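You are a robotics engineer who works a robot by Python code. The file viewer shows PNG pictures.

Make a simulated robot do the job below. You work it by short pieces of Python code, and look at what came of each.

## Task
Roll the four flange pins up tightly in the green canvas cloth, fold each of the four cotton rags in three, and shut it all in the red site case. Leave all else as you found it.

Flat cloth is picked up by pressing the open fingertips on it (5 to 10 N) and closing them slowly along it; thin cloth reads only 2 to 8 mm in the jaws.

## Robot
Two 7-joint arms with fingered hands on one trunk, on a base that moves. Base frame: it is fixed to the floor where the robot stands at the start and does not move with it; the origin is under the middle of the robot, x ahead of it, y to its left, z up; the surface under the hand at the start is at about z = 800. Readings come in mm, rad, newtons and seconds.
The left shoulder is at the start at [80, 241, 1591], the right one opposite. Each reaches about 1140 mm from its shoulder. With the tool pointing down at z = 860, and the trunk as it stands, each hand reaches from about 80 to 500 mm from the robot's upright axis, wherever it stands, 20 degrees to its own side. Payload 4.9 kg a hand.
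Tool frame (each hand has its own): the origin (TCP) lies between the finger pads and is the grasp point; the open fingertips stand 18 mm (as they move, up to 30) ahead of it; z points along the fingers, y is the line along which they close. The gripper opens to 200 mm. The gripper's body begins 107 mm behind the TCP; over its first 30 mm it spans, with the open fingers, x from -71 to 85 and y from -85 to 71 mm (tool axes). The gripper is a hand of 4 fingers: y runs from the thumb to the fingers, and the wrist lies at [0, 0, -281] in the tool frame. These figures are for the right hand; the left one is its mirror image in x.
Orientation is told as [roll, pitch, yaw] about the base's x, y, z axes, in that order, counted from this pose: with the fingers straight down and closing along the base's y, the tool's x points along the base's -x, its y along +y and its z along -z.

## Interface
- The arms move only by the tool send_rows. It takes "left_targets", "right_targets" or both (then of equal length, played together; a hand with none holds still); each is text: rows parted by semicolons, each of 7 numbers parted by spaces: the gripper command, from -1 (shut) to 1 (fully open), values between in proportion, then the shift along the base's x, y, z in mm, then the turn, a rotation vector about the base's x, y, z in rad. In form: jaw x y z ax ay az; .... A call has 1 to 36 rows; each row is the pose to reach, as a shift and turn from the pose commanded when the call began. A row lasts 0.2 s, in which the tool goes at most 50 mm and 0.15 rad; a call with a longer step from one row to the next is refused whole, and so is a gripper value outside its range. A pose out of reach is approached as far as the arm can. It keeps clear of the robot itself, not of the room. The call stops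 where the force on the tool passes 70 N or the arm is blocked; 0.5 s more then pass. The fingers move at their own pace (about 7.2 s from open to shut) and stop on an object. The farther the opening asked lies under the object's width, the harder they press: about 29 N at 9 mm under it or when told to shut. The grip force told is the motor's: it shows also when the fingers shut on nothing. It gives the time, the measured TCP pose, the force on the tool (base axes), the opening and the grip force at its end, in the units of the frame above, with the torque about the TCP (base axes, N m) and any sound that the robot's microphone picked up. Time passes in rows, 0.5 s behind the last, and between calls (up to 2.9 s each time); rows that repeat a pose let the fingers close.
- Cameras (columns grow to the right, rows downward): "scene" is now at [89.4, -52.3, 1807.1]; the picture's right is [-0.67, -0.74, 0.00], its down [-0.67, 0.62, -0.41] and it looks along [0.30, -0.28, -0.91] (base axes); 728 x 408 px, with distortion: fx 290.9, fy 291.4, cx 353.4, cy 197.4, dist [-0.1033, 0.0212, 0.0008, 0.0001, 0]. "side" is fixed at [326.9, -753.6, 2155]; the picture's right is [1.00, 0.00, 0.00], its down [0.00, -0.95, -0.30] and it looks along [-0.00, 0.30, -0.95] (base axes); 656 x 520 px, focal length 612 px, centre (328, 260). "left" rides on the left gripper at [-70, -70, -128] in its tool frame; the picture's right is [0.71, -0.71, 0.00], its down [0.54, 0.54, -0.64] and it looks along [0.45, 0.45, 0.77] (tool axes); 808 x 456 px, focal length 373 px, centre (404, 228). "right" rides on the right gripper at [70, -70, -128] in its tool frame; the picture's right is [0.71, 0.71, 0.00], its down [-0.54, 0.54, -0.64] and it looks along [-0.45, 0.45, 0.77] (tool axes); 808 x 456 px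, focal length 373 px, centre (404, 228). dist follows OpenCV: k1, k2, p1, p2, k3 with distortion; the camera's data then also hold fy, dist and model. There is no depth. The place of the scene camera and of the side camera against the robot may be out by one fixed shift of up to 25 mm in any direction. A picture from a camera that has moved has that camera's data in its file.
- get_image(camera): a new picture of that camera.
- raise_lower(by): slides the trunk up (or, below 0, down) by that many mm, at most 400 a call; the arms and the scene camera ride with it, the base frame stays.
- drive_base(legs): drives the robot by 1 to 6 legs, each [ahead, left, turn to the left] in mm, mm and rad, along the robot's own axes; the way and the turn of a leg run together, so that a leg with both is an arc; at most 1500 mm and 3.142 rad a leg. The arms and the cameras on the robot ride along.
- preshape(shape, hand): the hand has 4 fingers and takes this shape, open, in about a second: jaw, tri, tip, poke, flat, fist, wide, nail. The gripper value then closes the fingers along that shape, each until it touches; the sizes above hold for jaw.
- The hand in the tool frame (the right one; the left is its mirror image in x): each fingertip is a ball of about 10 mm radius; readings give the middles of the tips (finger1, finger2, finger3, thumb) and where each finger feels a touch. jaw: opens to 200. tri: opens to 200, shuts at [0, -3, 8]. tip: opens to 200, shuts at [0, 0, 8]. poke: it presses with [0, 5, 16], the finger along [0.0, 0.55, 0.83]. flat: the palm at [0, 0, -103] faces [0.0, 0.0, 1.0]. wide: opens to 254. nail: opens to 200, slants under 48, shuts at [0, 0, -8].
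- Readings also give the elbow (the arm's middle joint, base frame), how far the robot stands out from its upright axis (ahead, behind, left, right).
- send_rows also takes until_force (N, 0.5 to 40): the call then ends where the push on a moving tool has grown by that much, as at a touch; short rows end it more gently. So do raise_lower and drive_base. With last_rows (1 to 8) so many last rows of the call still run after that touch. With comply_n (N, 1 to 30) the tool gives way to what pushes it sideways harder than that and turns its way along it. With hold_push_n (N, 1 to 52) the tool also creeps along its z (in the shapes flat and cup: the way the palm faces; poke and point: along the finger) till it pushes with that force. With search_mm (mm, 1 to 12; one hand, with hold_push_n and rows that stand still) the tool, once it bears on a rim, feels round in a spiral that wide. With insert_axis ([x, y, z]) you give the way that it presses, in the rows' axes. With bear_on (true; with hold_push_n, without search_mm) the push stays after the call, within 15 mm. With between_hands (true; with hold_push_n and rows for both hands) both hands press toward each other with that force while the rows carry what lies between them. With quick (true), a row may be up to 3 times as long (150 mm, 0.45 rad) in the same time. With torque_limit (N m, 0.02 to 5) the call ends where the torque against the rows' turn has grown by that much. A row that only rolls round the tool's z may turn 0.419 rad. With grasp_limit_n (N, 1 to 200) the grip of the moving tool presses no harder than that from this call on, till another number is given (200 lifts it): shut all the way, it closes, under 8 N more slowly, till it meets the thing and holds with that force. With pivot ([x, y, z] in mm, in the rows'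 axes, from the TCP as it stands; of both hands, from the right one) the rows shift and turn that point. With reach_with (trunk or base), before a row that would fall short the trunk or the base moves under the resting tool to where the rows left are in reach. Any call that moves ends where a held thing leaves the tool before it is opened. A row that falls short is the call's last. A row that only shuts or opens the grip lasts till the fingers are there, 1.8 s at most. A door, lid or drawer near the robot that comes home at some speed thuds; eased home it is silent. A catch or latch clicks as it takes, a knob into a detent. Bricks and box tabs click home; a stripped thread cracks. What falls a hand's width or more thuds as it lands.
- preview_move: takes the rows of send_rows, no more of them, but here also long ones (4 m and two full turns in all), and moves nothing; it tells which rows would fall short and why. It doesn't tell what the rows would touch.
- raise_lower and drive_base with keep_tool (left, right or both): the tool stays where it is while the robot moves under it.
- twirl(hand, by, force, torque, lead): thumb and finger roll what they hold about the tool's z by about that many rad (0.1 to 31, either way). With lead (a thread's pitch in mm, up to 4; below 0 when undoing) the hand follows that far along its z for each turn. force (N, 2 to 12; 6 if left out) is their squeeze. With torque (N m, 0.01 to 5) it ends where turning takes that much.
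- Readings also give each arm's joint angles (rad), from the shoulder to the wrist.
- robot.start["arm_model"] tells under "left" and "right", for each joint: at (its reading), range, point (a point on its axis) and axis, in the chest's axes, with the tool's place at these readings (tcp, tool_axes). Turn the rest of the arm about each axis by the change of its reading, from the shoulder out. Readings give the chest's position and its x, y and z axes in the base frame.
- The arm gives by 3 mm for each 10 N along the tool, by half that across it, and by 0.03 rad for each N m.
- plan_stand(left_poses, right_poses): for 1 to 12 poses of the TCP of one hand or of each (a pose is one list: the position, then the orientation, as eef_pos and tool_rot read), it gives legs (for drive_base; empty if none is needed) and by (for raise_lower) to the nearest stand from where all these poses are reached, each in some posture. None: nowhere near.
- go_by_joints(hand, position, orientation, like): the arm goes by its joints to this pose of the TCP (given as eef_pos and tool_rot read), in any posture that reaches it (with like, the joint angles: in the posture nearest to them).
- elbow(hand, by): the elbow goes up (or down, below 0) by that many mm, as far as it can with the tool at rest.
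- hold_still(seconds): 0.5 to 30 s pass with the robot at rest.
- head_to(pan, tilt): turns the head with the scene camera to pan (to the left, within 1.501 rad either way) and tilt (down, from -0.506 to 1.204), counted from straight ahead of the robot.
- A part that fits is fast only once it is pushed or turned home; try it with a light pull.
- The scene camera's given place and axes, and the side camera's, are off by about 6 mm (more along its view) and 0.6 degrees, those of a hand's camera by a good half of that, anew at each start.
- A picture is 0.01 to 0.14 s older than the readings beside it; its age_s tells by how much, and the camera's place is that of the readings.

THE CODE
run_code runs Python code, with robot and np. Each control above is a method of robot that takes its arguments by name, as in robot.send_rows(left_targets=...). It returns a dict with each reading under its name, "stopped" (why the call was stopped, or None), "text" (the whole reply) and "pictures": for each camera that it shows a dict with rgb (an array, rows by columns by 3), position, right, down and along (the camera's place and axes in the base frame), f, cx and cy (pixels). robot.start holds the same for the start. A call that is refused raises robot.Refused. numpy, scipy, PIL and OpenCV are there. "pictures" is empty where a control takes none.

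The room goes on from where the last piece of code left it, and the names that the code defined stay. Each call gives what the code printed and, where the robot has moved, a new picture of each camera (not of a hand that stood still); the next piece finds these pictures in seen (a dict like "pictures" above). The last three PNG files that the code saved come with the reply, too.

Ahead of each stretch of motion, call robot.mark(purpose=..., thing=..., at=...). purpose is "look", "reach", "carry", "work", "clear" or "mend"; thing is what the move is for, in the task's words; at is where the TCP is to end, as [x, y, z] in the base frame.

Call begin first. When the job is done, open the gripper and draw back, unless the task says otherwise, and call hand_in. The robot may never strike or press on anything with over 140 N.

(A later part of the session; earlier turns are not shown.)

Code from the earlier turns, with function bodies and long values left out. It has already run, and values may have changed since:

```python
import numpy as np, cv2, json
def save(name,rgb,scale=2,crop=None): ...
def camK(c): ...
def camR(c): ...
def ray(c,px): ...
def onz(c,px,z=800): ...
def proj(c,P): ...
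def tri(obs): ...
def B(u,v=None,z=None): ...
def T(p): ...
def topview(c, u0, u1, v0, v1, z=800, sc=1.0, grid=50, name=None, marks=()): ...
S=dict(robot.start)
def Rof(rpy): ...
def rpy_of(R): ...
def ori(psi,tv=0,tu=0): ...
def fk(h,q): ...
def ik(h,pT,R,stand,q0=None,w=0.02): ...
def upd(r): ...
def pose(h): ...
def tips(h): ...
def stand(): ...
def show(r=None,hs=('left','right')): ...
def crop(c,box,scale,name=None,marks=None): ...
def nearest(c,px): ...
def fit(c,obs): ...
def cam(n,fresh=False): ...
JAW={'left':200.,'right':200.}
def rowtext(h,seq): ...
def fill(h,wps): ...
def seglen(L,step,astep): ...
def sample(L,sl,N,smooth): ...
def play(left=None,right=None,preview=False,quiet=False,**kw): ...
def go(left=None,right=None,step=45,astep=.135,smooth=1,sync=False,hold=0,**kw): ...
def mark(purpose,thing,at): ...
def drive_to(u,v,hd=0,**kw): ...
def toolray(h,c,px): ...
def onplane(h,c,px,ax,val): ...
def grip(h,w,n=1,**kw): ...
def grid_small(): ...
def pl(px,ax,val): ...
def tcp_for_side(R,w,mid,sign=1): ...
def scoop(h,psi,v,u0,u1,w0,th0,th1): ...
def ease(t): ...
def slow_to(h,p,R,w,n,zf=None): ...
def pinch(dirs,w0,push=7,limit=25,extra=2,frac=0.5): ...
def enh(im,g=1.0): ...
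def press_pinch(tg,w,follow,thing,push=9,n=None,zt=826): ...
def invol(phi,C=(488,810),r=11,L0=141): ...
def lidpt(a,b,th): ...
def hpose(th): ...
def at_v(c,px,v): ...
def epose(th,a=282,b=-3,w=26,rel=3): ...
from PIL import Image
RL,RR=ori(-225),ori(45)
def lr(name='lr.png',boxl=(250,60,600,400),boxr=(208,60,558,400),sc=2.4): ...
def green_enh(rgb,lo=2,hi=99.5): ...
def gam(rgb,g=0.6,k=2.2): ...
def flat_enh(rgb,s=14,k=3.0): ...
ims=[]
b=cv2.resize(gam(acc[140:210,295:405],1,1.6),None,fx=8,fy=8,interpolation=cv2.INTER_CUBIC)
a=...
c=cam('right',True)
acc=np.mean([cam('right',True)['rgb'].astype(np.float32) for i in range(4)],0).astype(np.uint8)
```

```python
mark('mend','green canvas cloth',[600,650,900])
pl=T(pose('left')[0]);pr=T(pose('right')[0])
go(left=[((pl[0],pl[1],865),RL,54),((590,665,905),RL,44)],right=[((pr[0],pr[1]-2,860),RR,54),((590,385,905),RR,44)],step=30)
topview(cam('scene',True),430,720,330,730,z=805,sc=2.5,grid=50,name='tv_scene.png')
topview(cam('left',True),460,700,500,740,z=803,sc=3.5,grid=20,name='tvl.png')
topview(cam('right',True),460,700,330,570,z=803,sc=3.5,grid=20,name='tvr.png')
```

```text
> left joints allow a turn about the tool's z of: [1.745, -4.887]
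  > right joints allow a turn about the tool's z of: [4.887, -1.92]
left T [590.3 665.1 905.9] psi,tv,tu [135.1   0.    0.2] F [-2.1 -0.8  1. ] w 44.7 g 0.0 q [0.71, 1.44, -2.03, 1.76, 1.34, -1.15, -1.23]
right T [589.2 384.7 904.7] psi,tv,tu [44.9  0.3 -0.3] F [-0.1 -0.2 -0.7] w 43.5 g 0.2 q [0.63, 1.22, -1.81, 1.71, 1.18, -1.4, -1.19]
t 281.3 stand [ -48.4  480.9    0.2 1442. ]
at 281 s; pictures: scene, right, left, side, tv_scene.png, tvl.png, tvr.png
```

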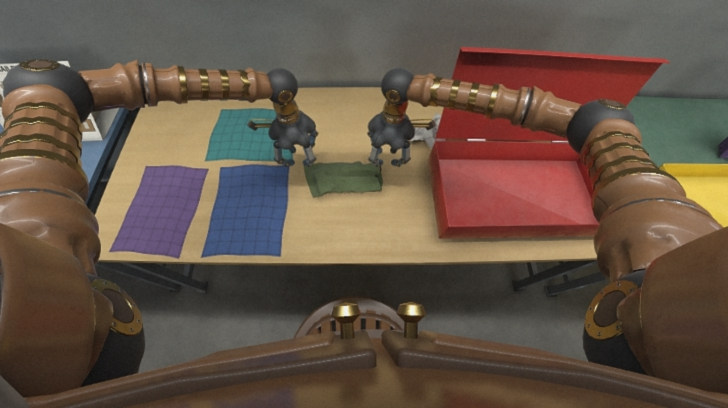

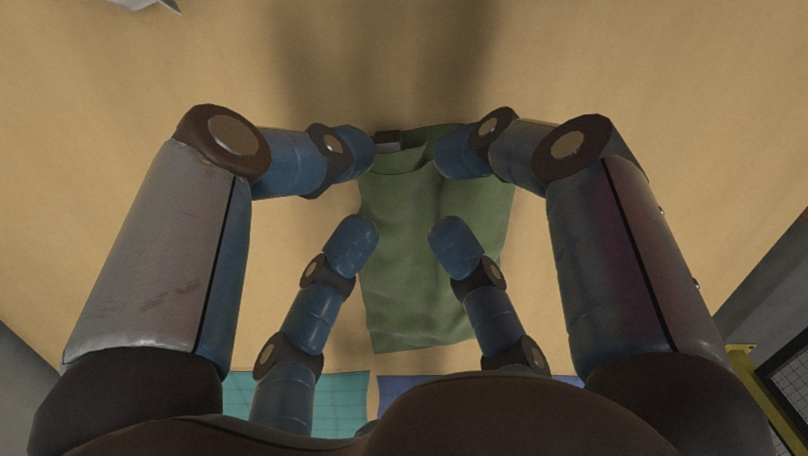

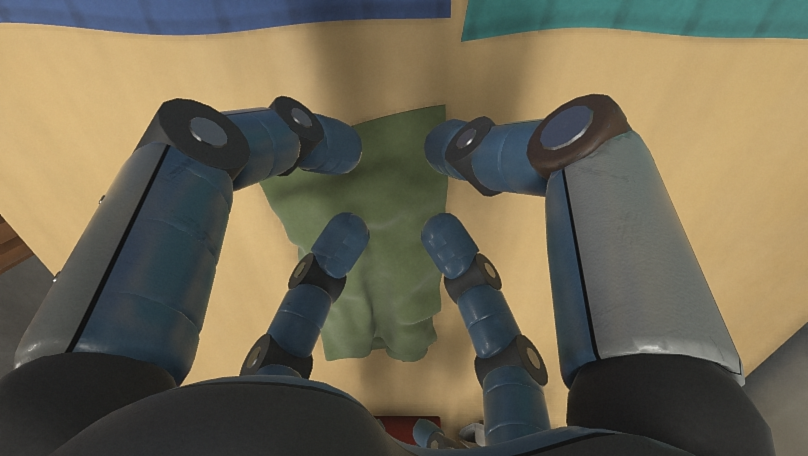

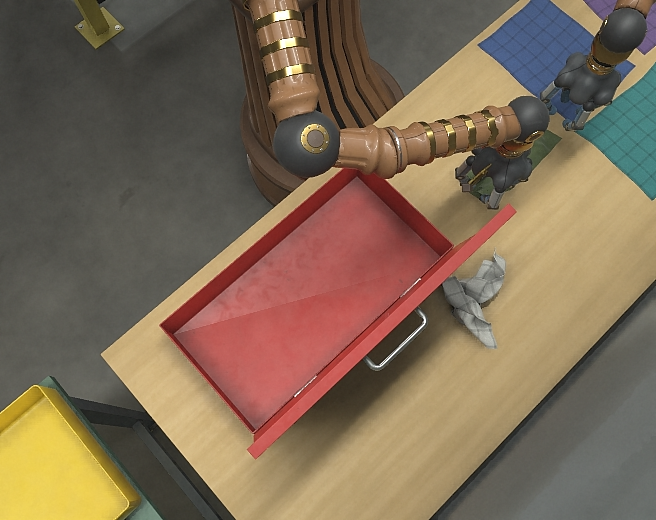

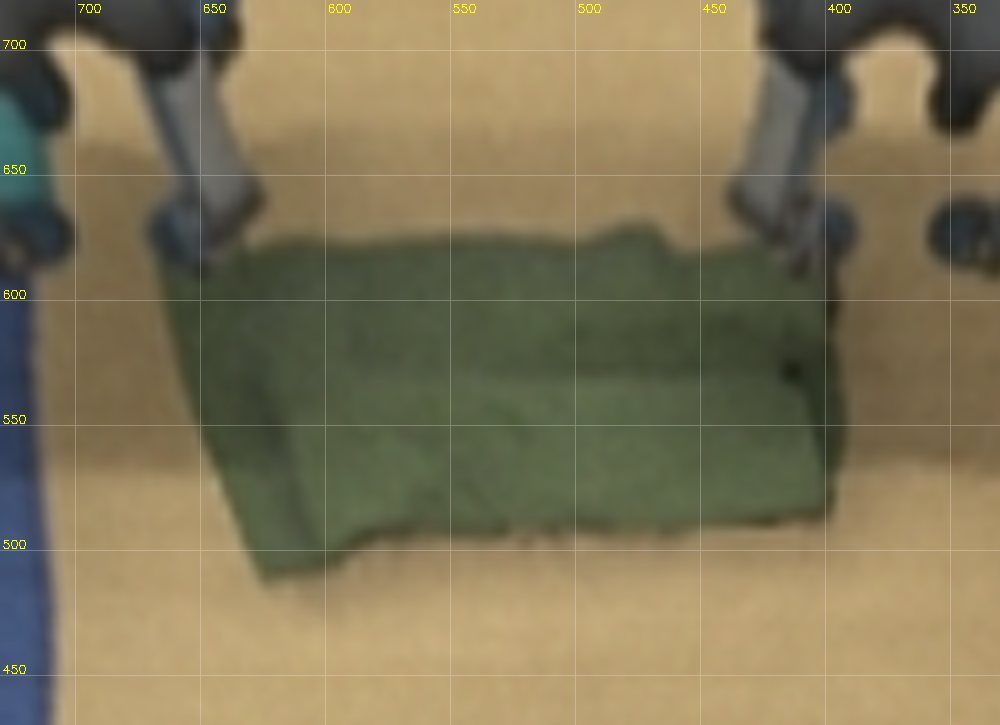

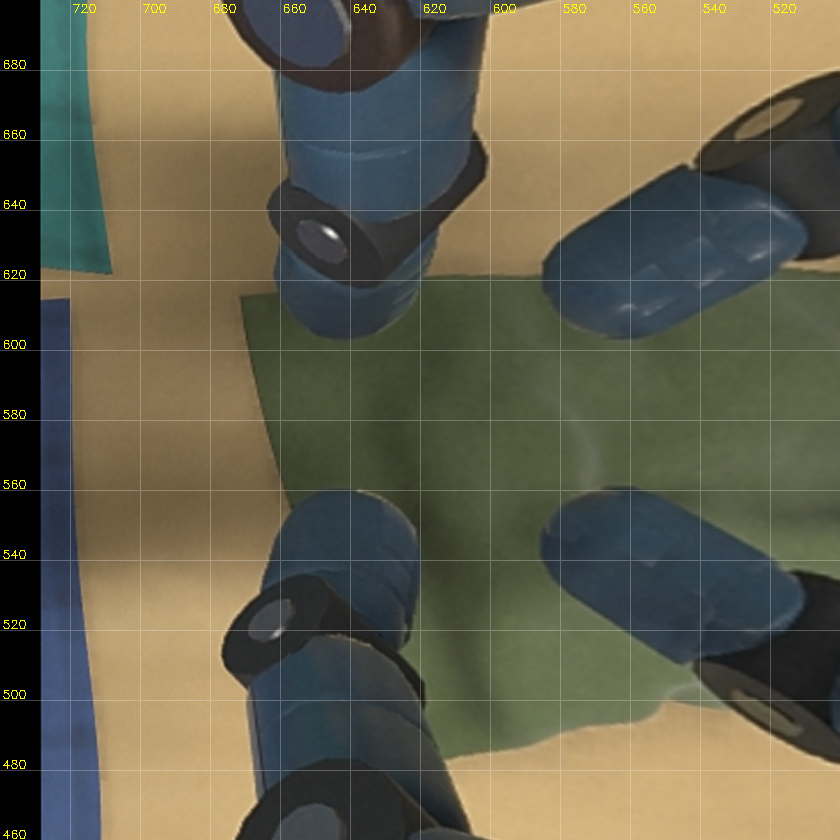

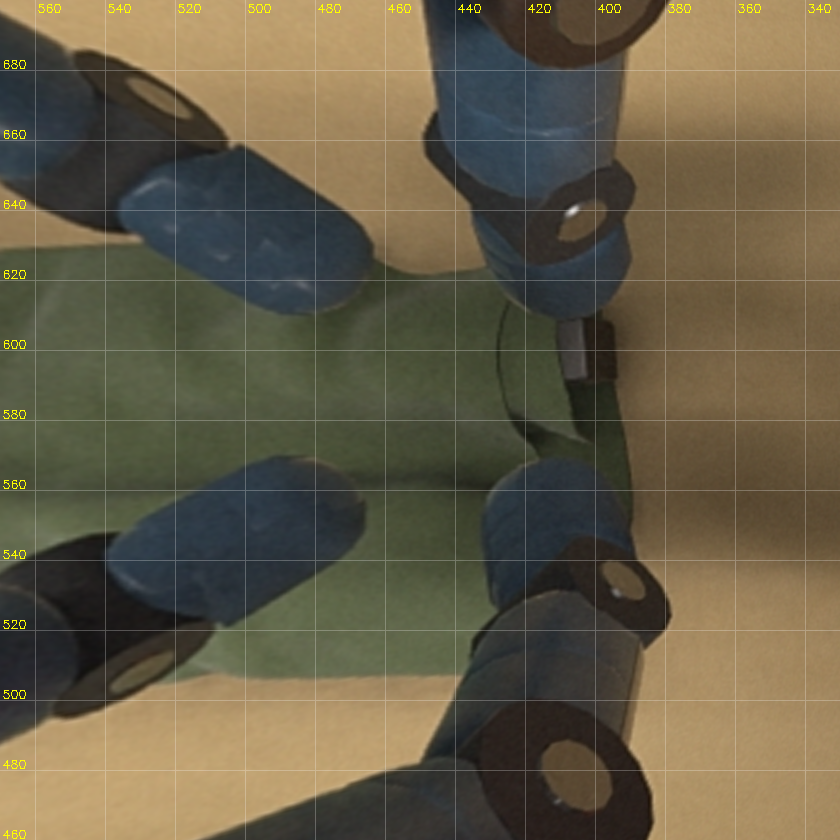

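```python
def pinch4(tg,w,thing,push=9,zt=826,n=None,lim=7,purpose='reach',zh=None):
    "tg: {hand:((u,v) TCP,R,(du,dv) total follow)}; w may be dict"
    W=w if isinstance(w,dict) else {h:w for h in tg}
    h0=list(tg)[0];mark(purpose,thing,[*tg[h0][0],820])
    go(**{h:[((*t[0],zh or zt+22),t[1],W[h]),((*t[0],zt),t[1],W[h])] for h,t in tg.items()},step=20,quiet=True)
    play(**{h:[(np.array([*t[0],zt-4.]),t[1],W[h])]*4 for h,t in tg.items()},hold_push_n=push,quiet=True)
    print({h:(T(S[h+'_eef_pos']).round(1).tolist(),T(S[h+'_force'])[2].round(1),S[h+'_width']) for h in tg})
    return close4(tg,W,thing,push,n,lim,'work' if purpose=='reach' else purpose)
def close4(tg,W,thing,push=9,n=None,lim=7,purpose='work'):
    h0=list(tg)[0];mark(purpose,thing,[*(np.array(tg[h0][0])+tg[h0][2]),819])
    n=n or int(np.ceil(max(W.values())/5.2))+4;a={}
    for h,t in tg.items():
        k=int(np.ceil((W[h]-6)/5.2));p,R=pose(h);p=T(p);d=np.r_[t[2],0];a[h]=[(p+d*min(1,(i+1)/k),t[1],0) for i in range(n)]
    r=play(**a,hold_push_n=push,grasp_limit_n=lim)
    for h in tg: print(h,S[h+'_fingertips'])
    return r
pinch4({'left':((638,631),RL,(-18,-4)),'right':((642,468),RR,(-8,4))},70,'green canvas cloth',purpose='mend',zt=830,zh=865)
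lr(boxl=(280,100,540,340),boxr=(270,100,530,340),sc=3.2)
```

```text
{'left': ([638.5, 631.2, 819.6], np.float64(5.3), 70.1), 'right': ([641.6, 467.2, 820.2], np.float64(6.4), 70.1)}
  > left_mean force: [0.4, 0.74, 12.6]
  > right_mean force: [0.18, -2.0, 9.49]
  > left joints allow a turn about the tool's z of: [1.745, -4.887]
  > right joints allow a turn about the tool's z of: [4.712, -1.745]
left T [621.  626.7 824.3] psi,tv,tu [135.2  -0.2   0.2] F [-2.2 -0.8 11.1] w 0.0 g 6.8 q [0.57, 1.3, -2.05, 1.51, 1.29, -1.1, -1.28]
right T [634.4 470.5 822.2] psi,tv,tu [45.  -0.4  0. ] F [1.6 0.  5.2] w 0.0 g 7.2 q [0.36, 1.11, -1.77, 1.35, 1.14, -1.29, -1.26]
t 289.9 stand [ -48.4  480.9    0.2 1442.3]
left [[-10.5, -0.5, 12.8], [0.0, 10.3, 13.3], [9.6, 0.0, 13.6], [-0.6, -12.8, 14.6]]
right [[8.9, 3.6, 9.7], [0.1, 24.7, 4.4], [-7.2, 5.6, 10.9], [0.0, -6.9, 11.6]]
at 291 s; pictures: scene, right, left, side, lr.png
```

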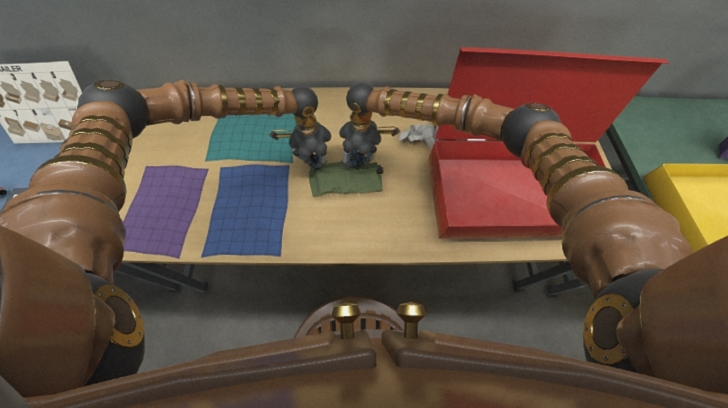

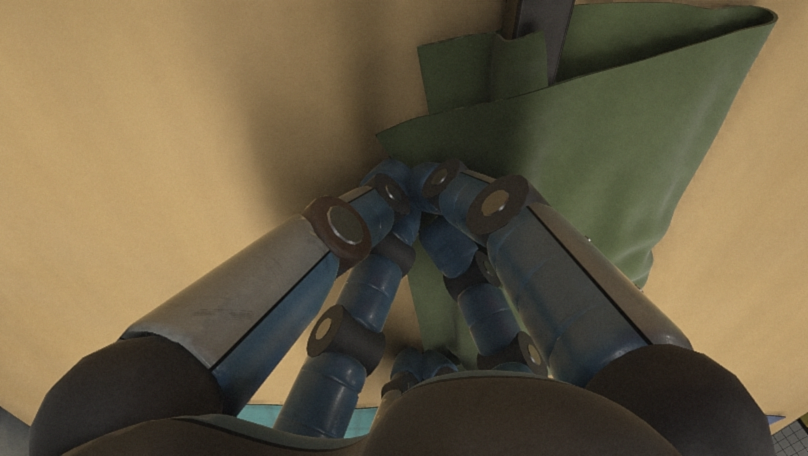

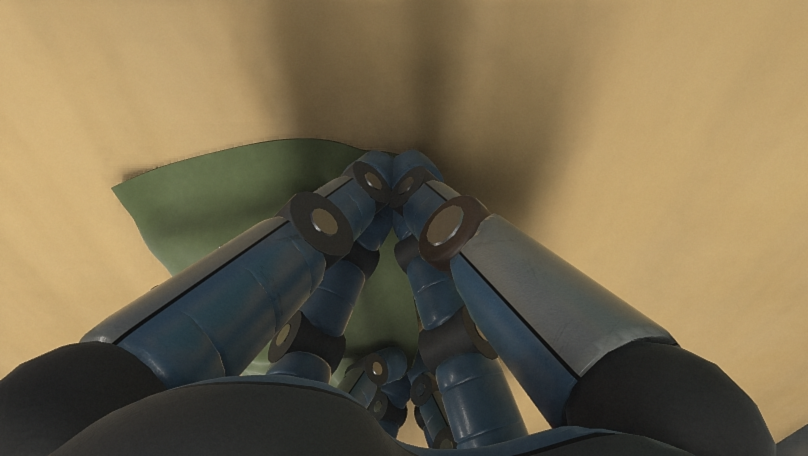

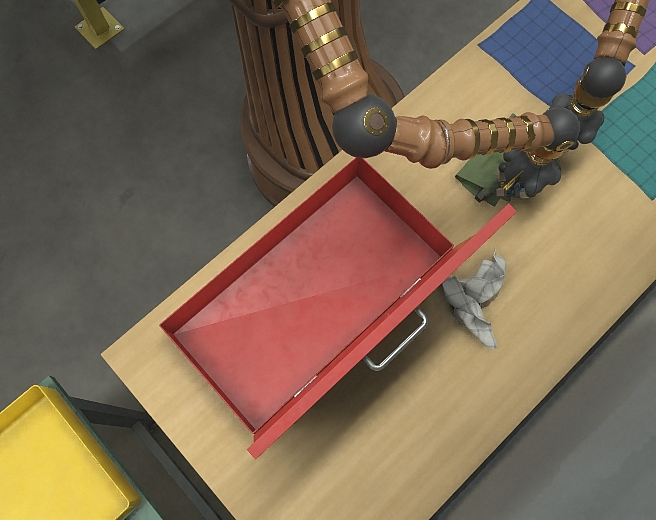

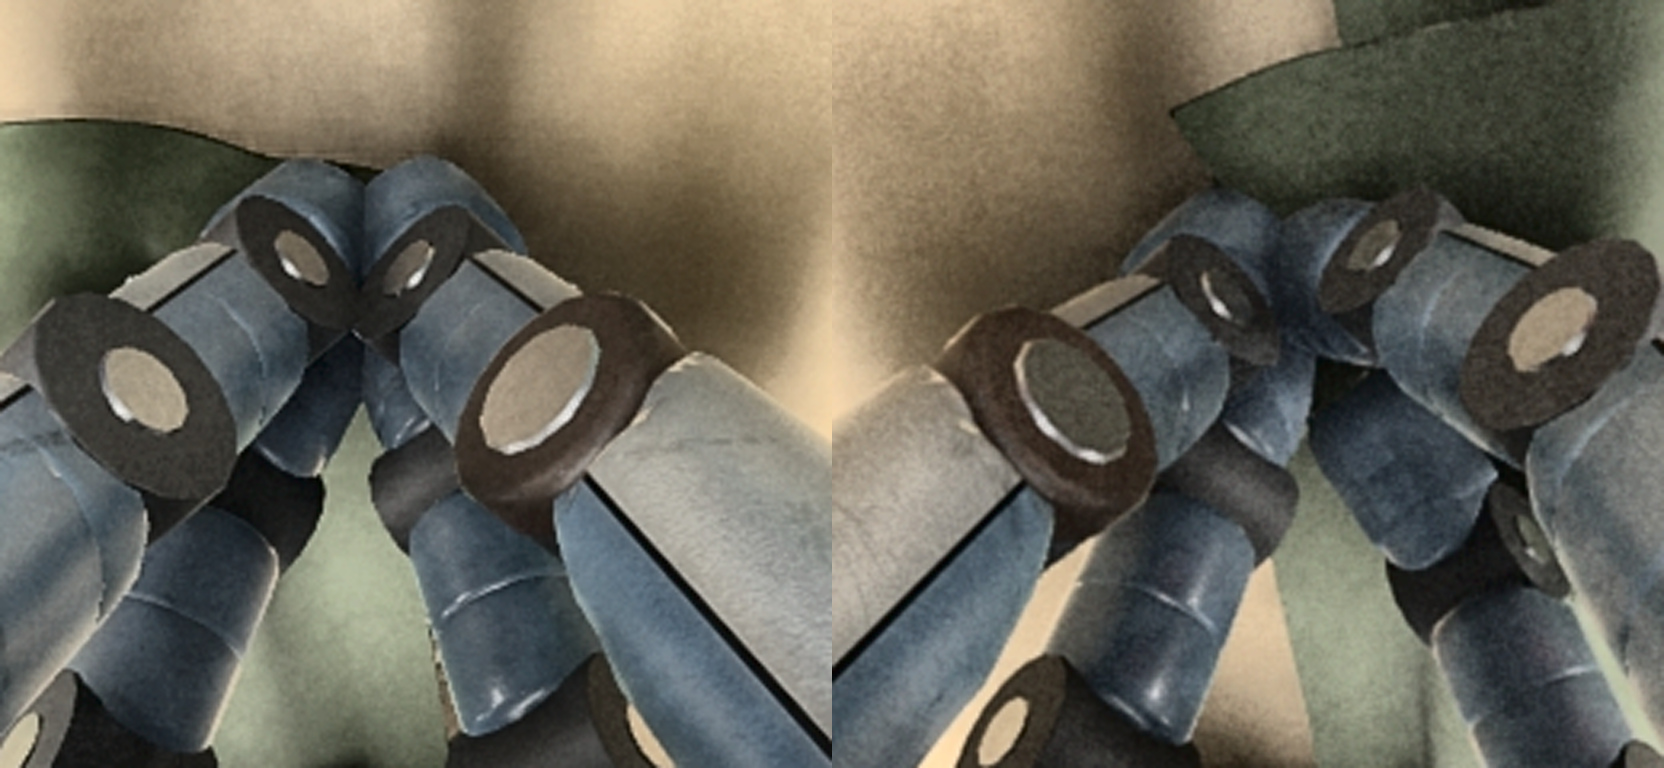

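```python
pl=T(pose('left')[0]);pr=T(pose('right')[0])
go(left=[(pl+[-6,0,32],RL,0)],right=[(pr+[-14,0,34],RR,0)],step=12)
print(S['left_fingertips'],S['right_fingertips'])
lr(boxl=(250,60,570,340),boxr=(270,20,590,300),sc=2.6)
```

```text
> left joints allow a turn about the tool's z of: [1.745, -4.887]
  > right joints allow a turn about the tool's z of: [4.712, -1.745]
left T [614.7 627.1 852.3] psi,tv,tu [134.7   0.3   0.1] F [-1.   0.7  1.1] w 0.0 g 2.9 q [0.6, 1.34, -2.02, 1.58, 1.31, -1.14, -1.27]
right T [620.2 471.1 853.4] psi,tv,tu [44.9  0.2  0. ] F [-0.5  0.6 -2.2] w 0.0 g 6.9 q [0.4, 1.13, -1.76, 1.45, 1.15, -1.35, -1.22]
t 294.5 stand [ -48.4  481.     0.2 1442.3]
[[-12.1, 1.3, 11.2], [0.3, 12.6, 9.6], [12.0, 1.2, 10.4], [0.1, -10.5, 9.9]] [[8.9, 3.6, 9.7], [0.1, 24.7, 4.4], [-6.6, 6.0, 10.4], [0.4, -7.2, 10.7]]
at 294 s; pictures: scene, right, left, side, lr.png
```

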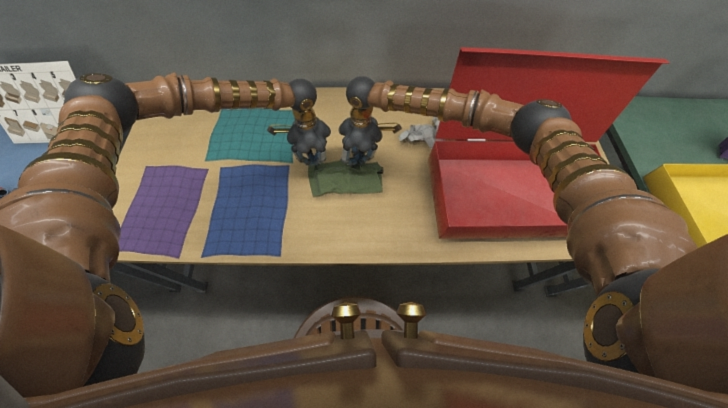

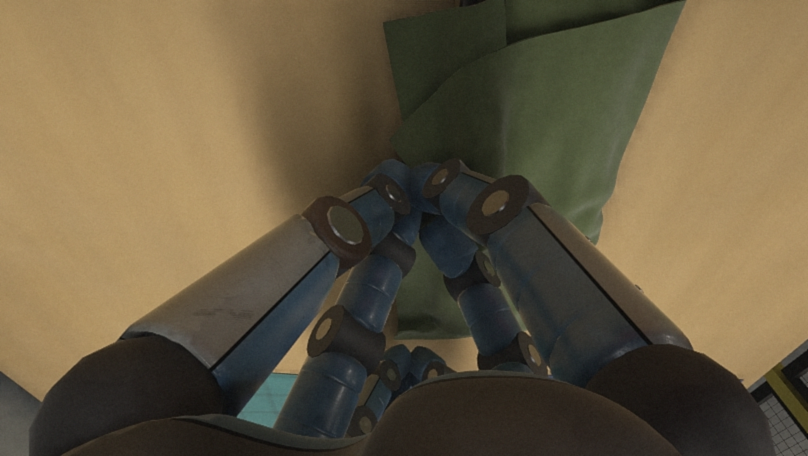

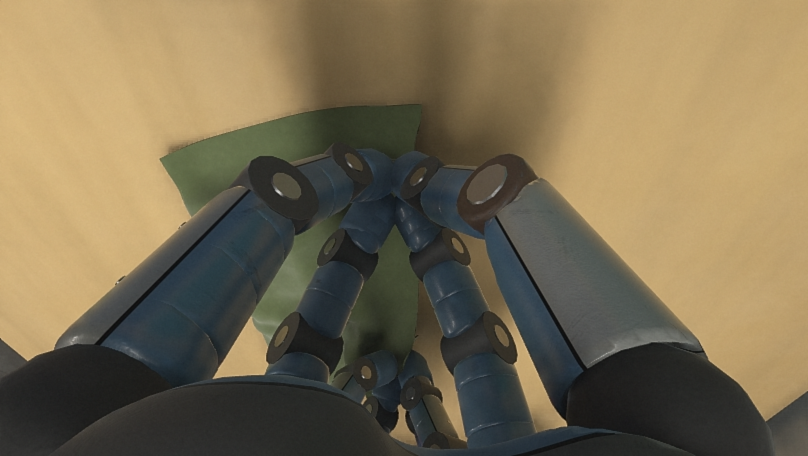

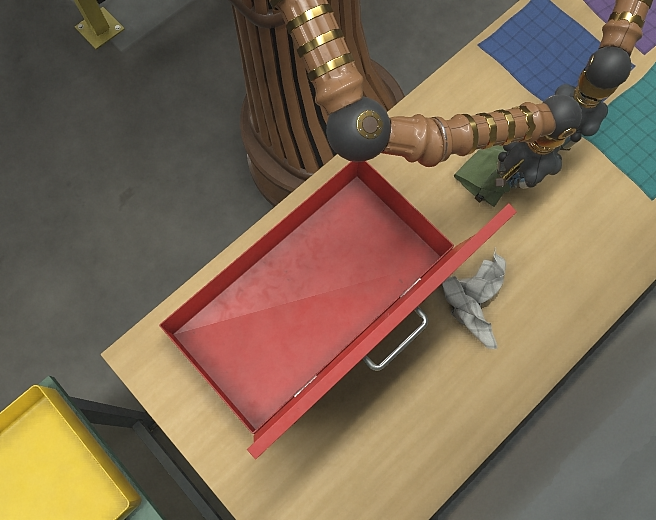

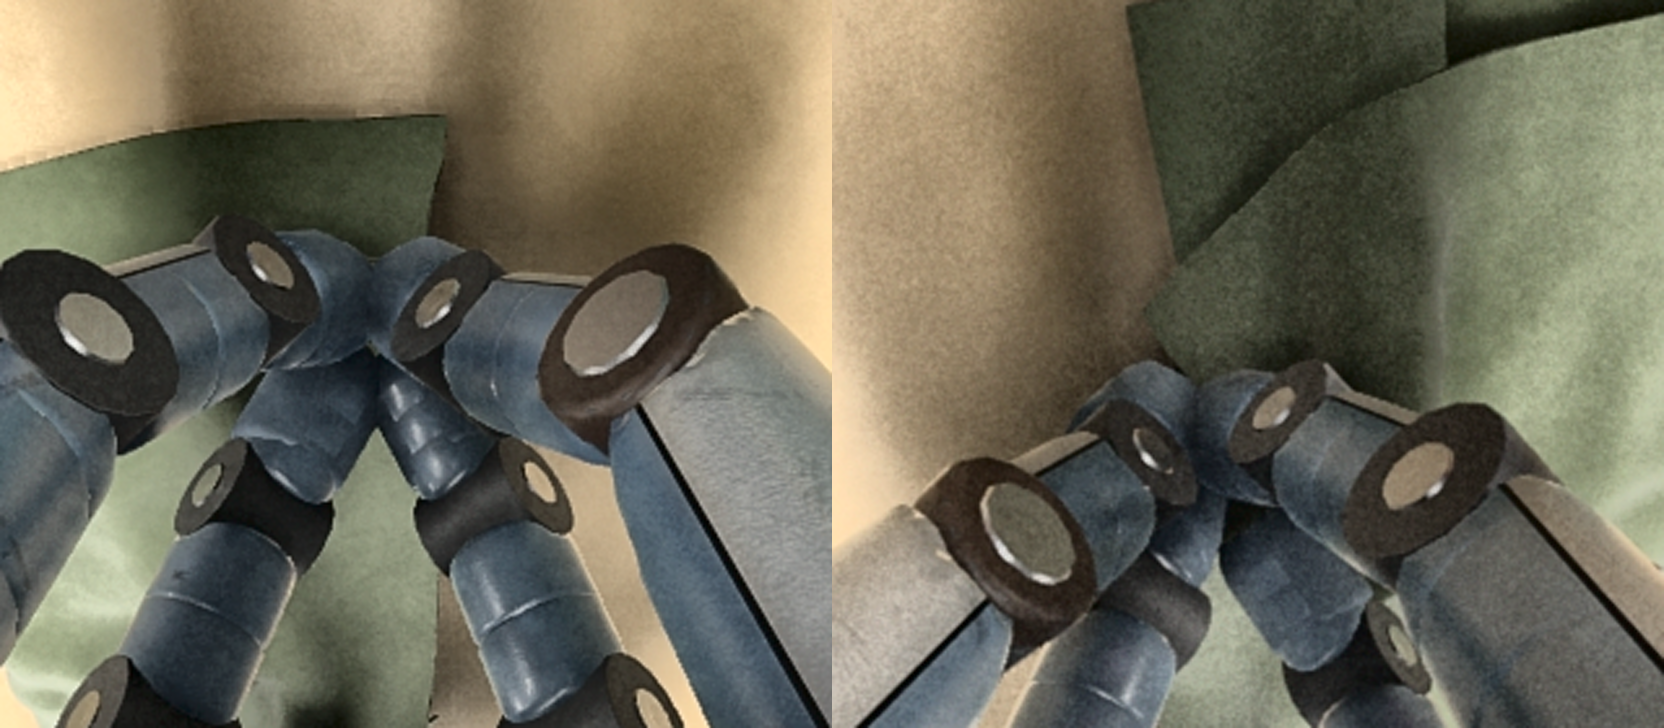

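```python
mark('mend','green canvas cloth',[598,631,820])
pr=T(pose('right')[0])
go(left=[((605,690,895),ori(-200),30)],right=[(pr+[-6,-28,0],RR,0)],step=25,quiet=True)
upd(robot.preshape(shape='tip',hand='left'))
JAW['left']=200
print(S['left_width'],tips('left'))
topview(cam('scene',True),430,720,330,730,z=805,sc=2.5,grid=50,name='tv_scene.png')
topview(cam('left',True),460,700,440,740,z=803,sc=3.2,grid=20,name='tvl.png')
```

```text
188.4 [[476.9 738.5 901.4]
 [567.2 588.8 886.1]
 [733.7 642.2 901.5]
 [642.8 792.6 884.9]]
at 297 s; pictures: scene, right, left, side, tv_scene.png, tvl.png
```

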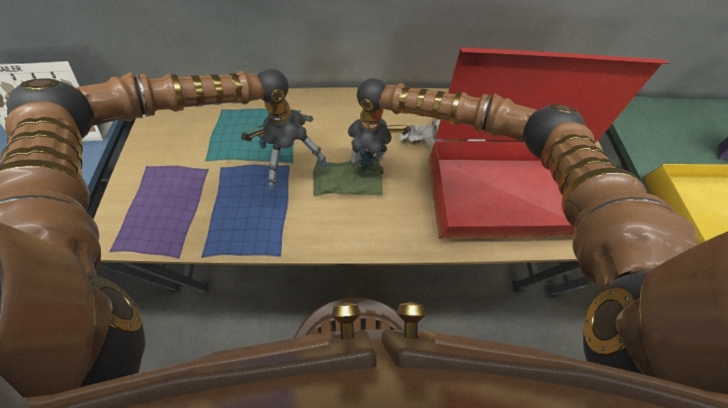

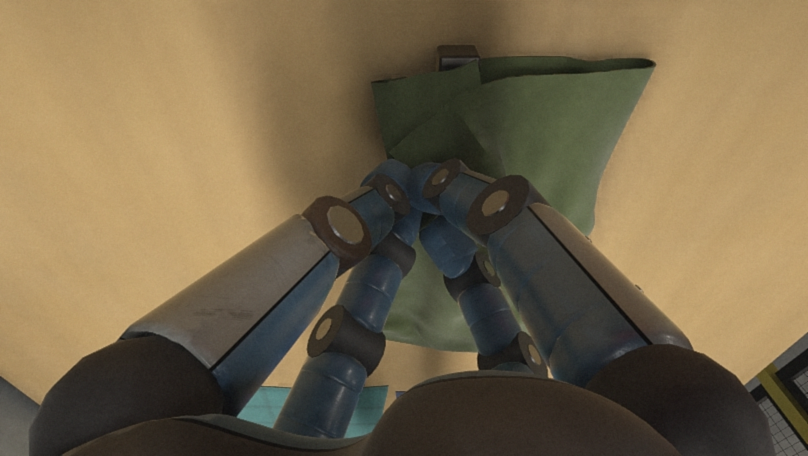

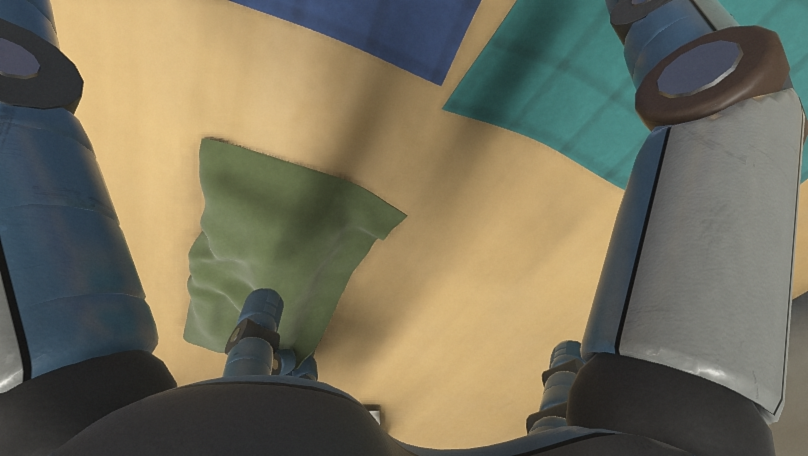

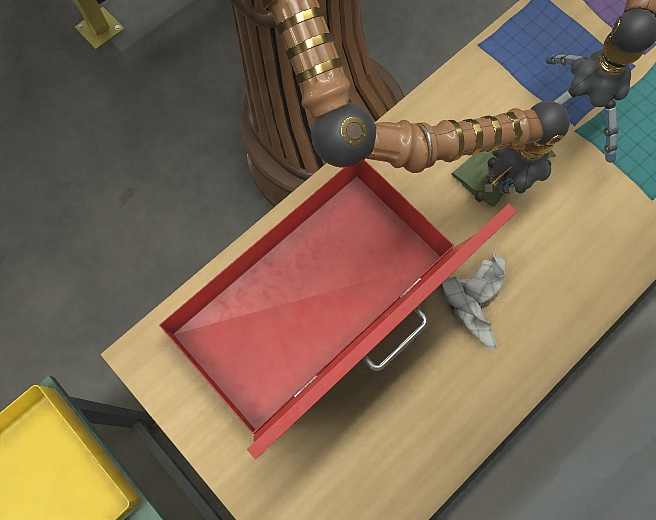

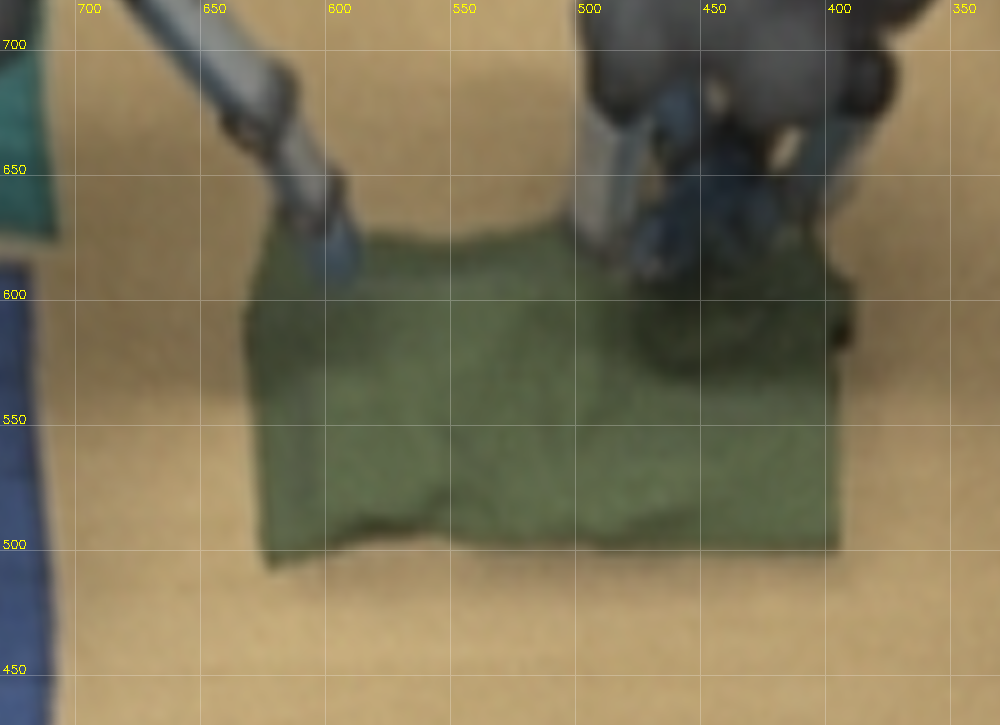

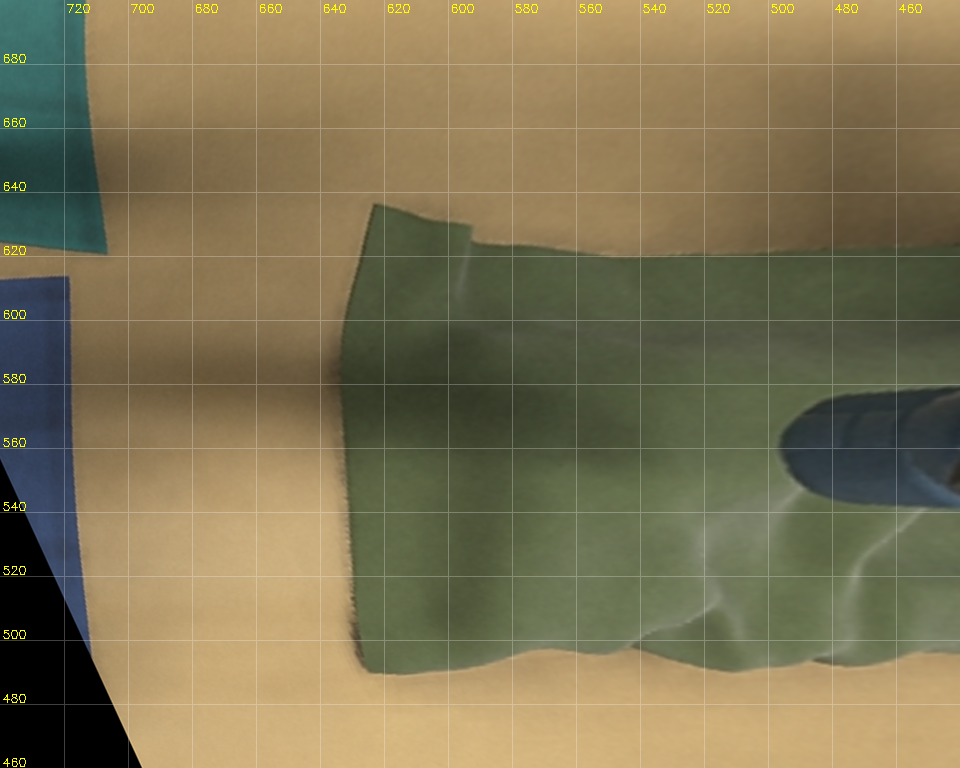

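```python
pr=T(pose('right')[0]);RR2=ori(45,0,20);Rl=ori(-197)
# left closes on the way down
L=slow_to('left',(617,600,862),Rl,42,22)
Rr=slow_to('right',pr+[0,-2,0],RR2,0,22)
play(left=L,right=Rr,quiet=True)
print(S['left_width'])
press_pinch({'left':((617,585),Rl,(0,-1))},42,4,'green canvas cloth')
pl=T(pose('left')[0])
mark('mend','green canvas cloth',[590,600,865])
go(left=[(pl+[-10,8,40],Rl,0)],step=14)
lr(boxl=(200,40,600,380),boxr=(230,20,630,360),sc=2.1)
```

```text
40.9
{'left': (np.float64(819.6), np.float64(9.5))}
  > left_mean force: [-0.73, 2.56, 8.87]
  > right_mean force: [0.17, 0.1, -1.16]
  > left joints allow a turn about the tool's z of: [2.269, -4.363]
left T [617.4 581.6 817.5] psi,tv,tu [163.3  -0.1  -0. ] F [-2.1  2.3 10.9] w 8.8 g 6.9 q [0.51, 1.24, -1.99, 1.48, 1.24, -1.15, -0.76]
t 309.4 stand [ -48.4  481.     0.2 1442.1]
left [[-116.1, -0.4, 5.5], [-0.6, 19.8, 5.8], [115.0, -0.5, 6.4], [-0.1, 0.9, 6.5]]
  > left joints allow a turn about the tool's z of: [2.269, -4.363]
left T [606.4 589.1 854.4] psi,tv,tu [162.7  -0.1  -0.1] F [-0.6 -0.2  0.3] w 8.4 g 6.9 q [0.56, 1.29, -1.97, 1.59, 1.25, -1.19, -0.73]
t 310.7 stand [ -48.4  480.9    0.2 1442. ]
at 311 s; pictures: scene, right, left, side, lr.png
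```

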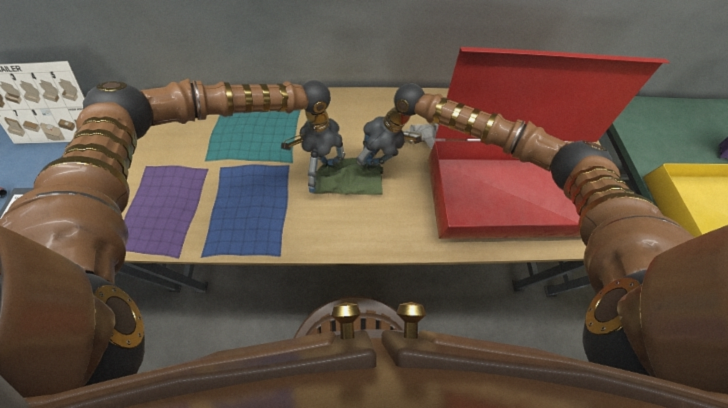

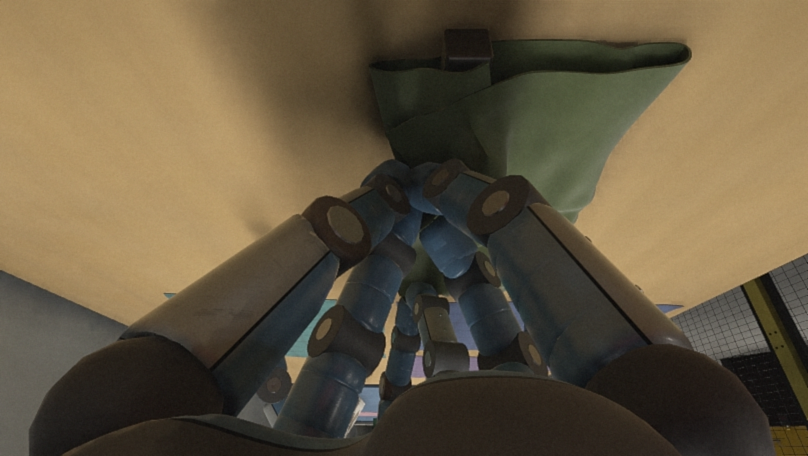

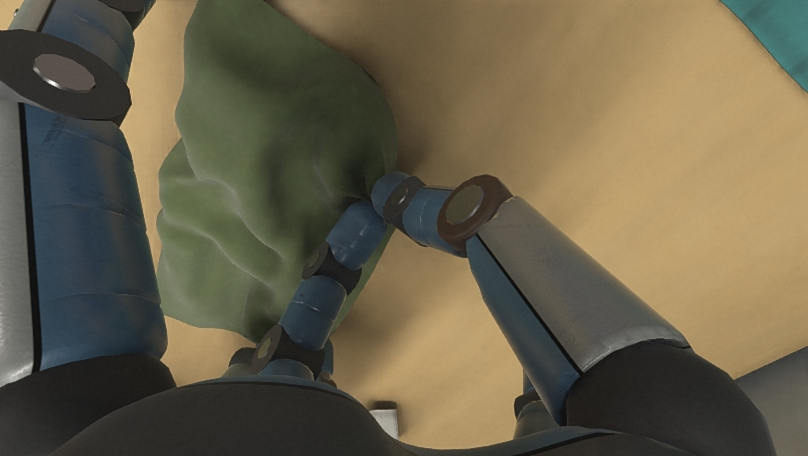

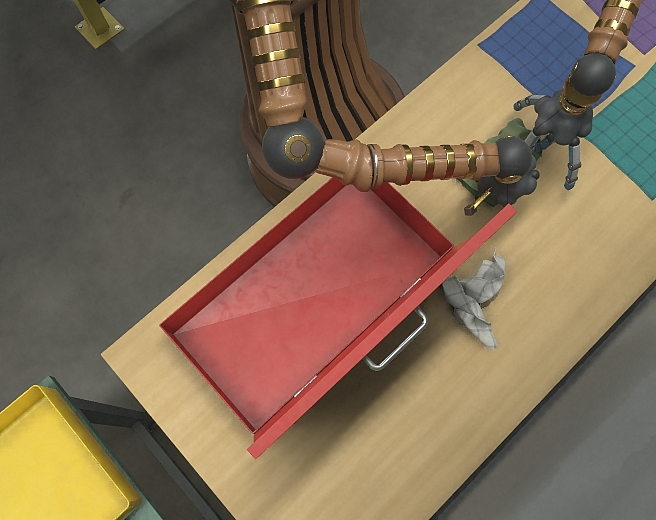

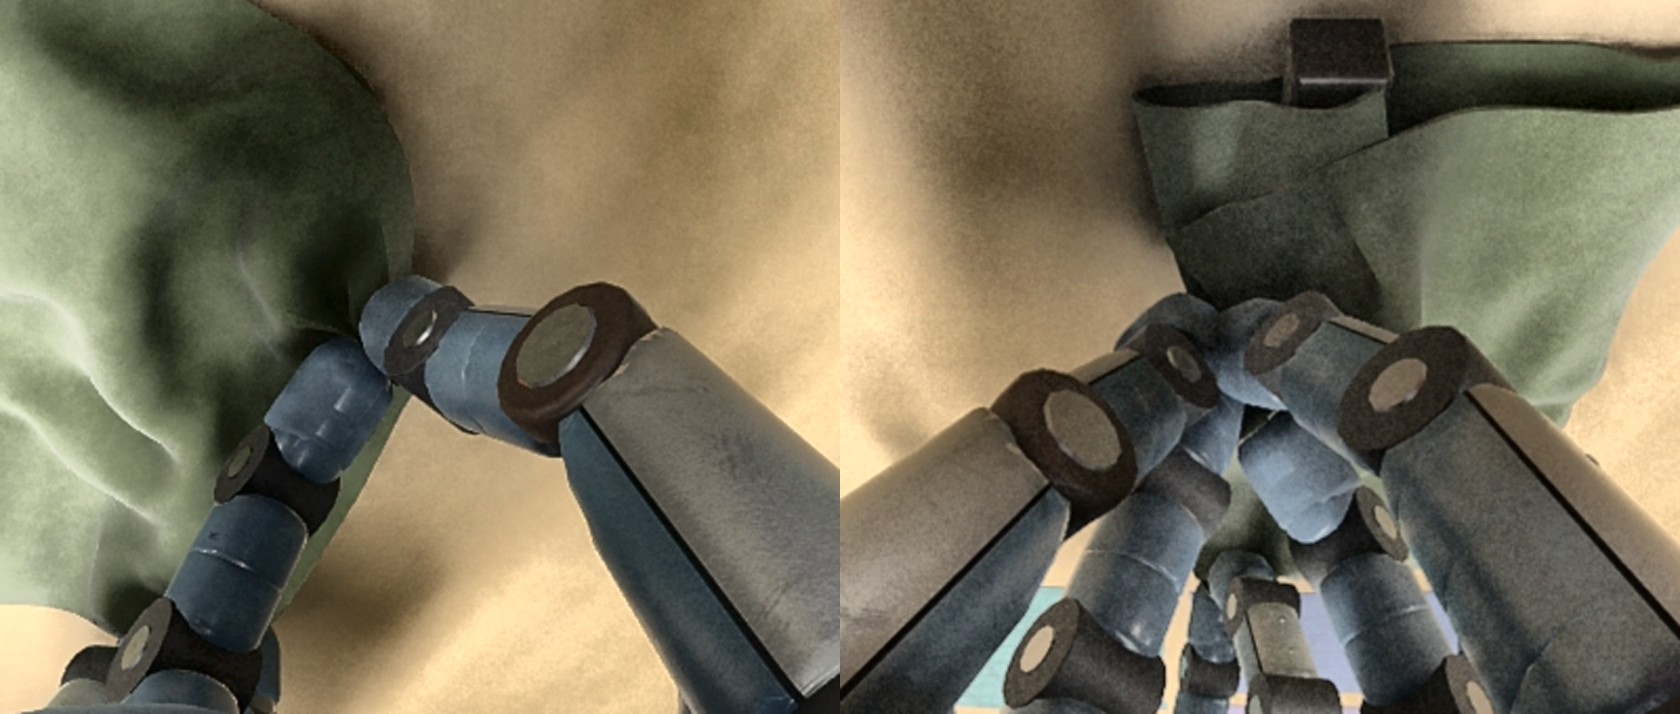

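```python
mark('mend','green canvas cloth',[365,596,850])
L=[];Rr=[]
for a,r,k in ((45,122,.25),(75,128,.5),(105,132,.75),(135,136,1),(160,140,1)):
    u=500+r*np.cos(np.radians(a));z=811+r*np.sin(np.radians(a))
    L.append(((u,589+8*k,z),Rl,0));Rr.append(((u+4,441-15*k,z),ori(45,0,20-12*k),0))
go(left=L,right=Rr,step=24,sync=True)
topview(cam('scene',True),300,720,330,730,z=805,sc=2.2,grid=50,name='tv_scene.png')
```

```text
> left joints allow a turn about the tool's z of: [3.142, -4.189]
  > right joints allow a turn about the tool's z of: [4.712, -2.793]
left T [369.1 596.9 858.2] psi,tv,tu [162.8   0.4  -0.2] F [-1.2 -1.   0.6] w 8.4 g 6.5 q [0.75, 1.27, -2.21, 2.18, 0.93, -1.27, -0.24]
right T [372.7 426.2 859. ] psi,tv,tu [44.8 -0.4  8.3] F [ 1.   1.2 -0.4] w 0.0 g 6.9 q [0.87, 1.03, -2.1, 2.17, 0.84, -1.35, -0.87]
t 314.2 stand [ -48.4  481.     0.2 1442.1]
at 314 s; pictures: scene, right, left, side, tv_scene.png
```

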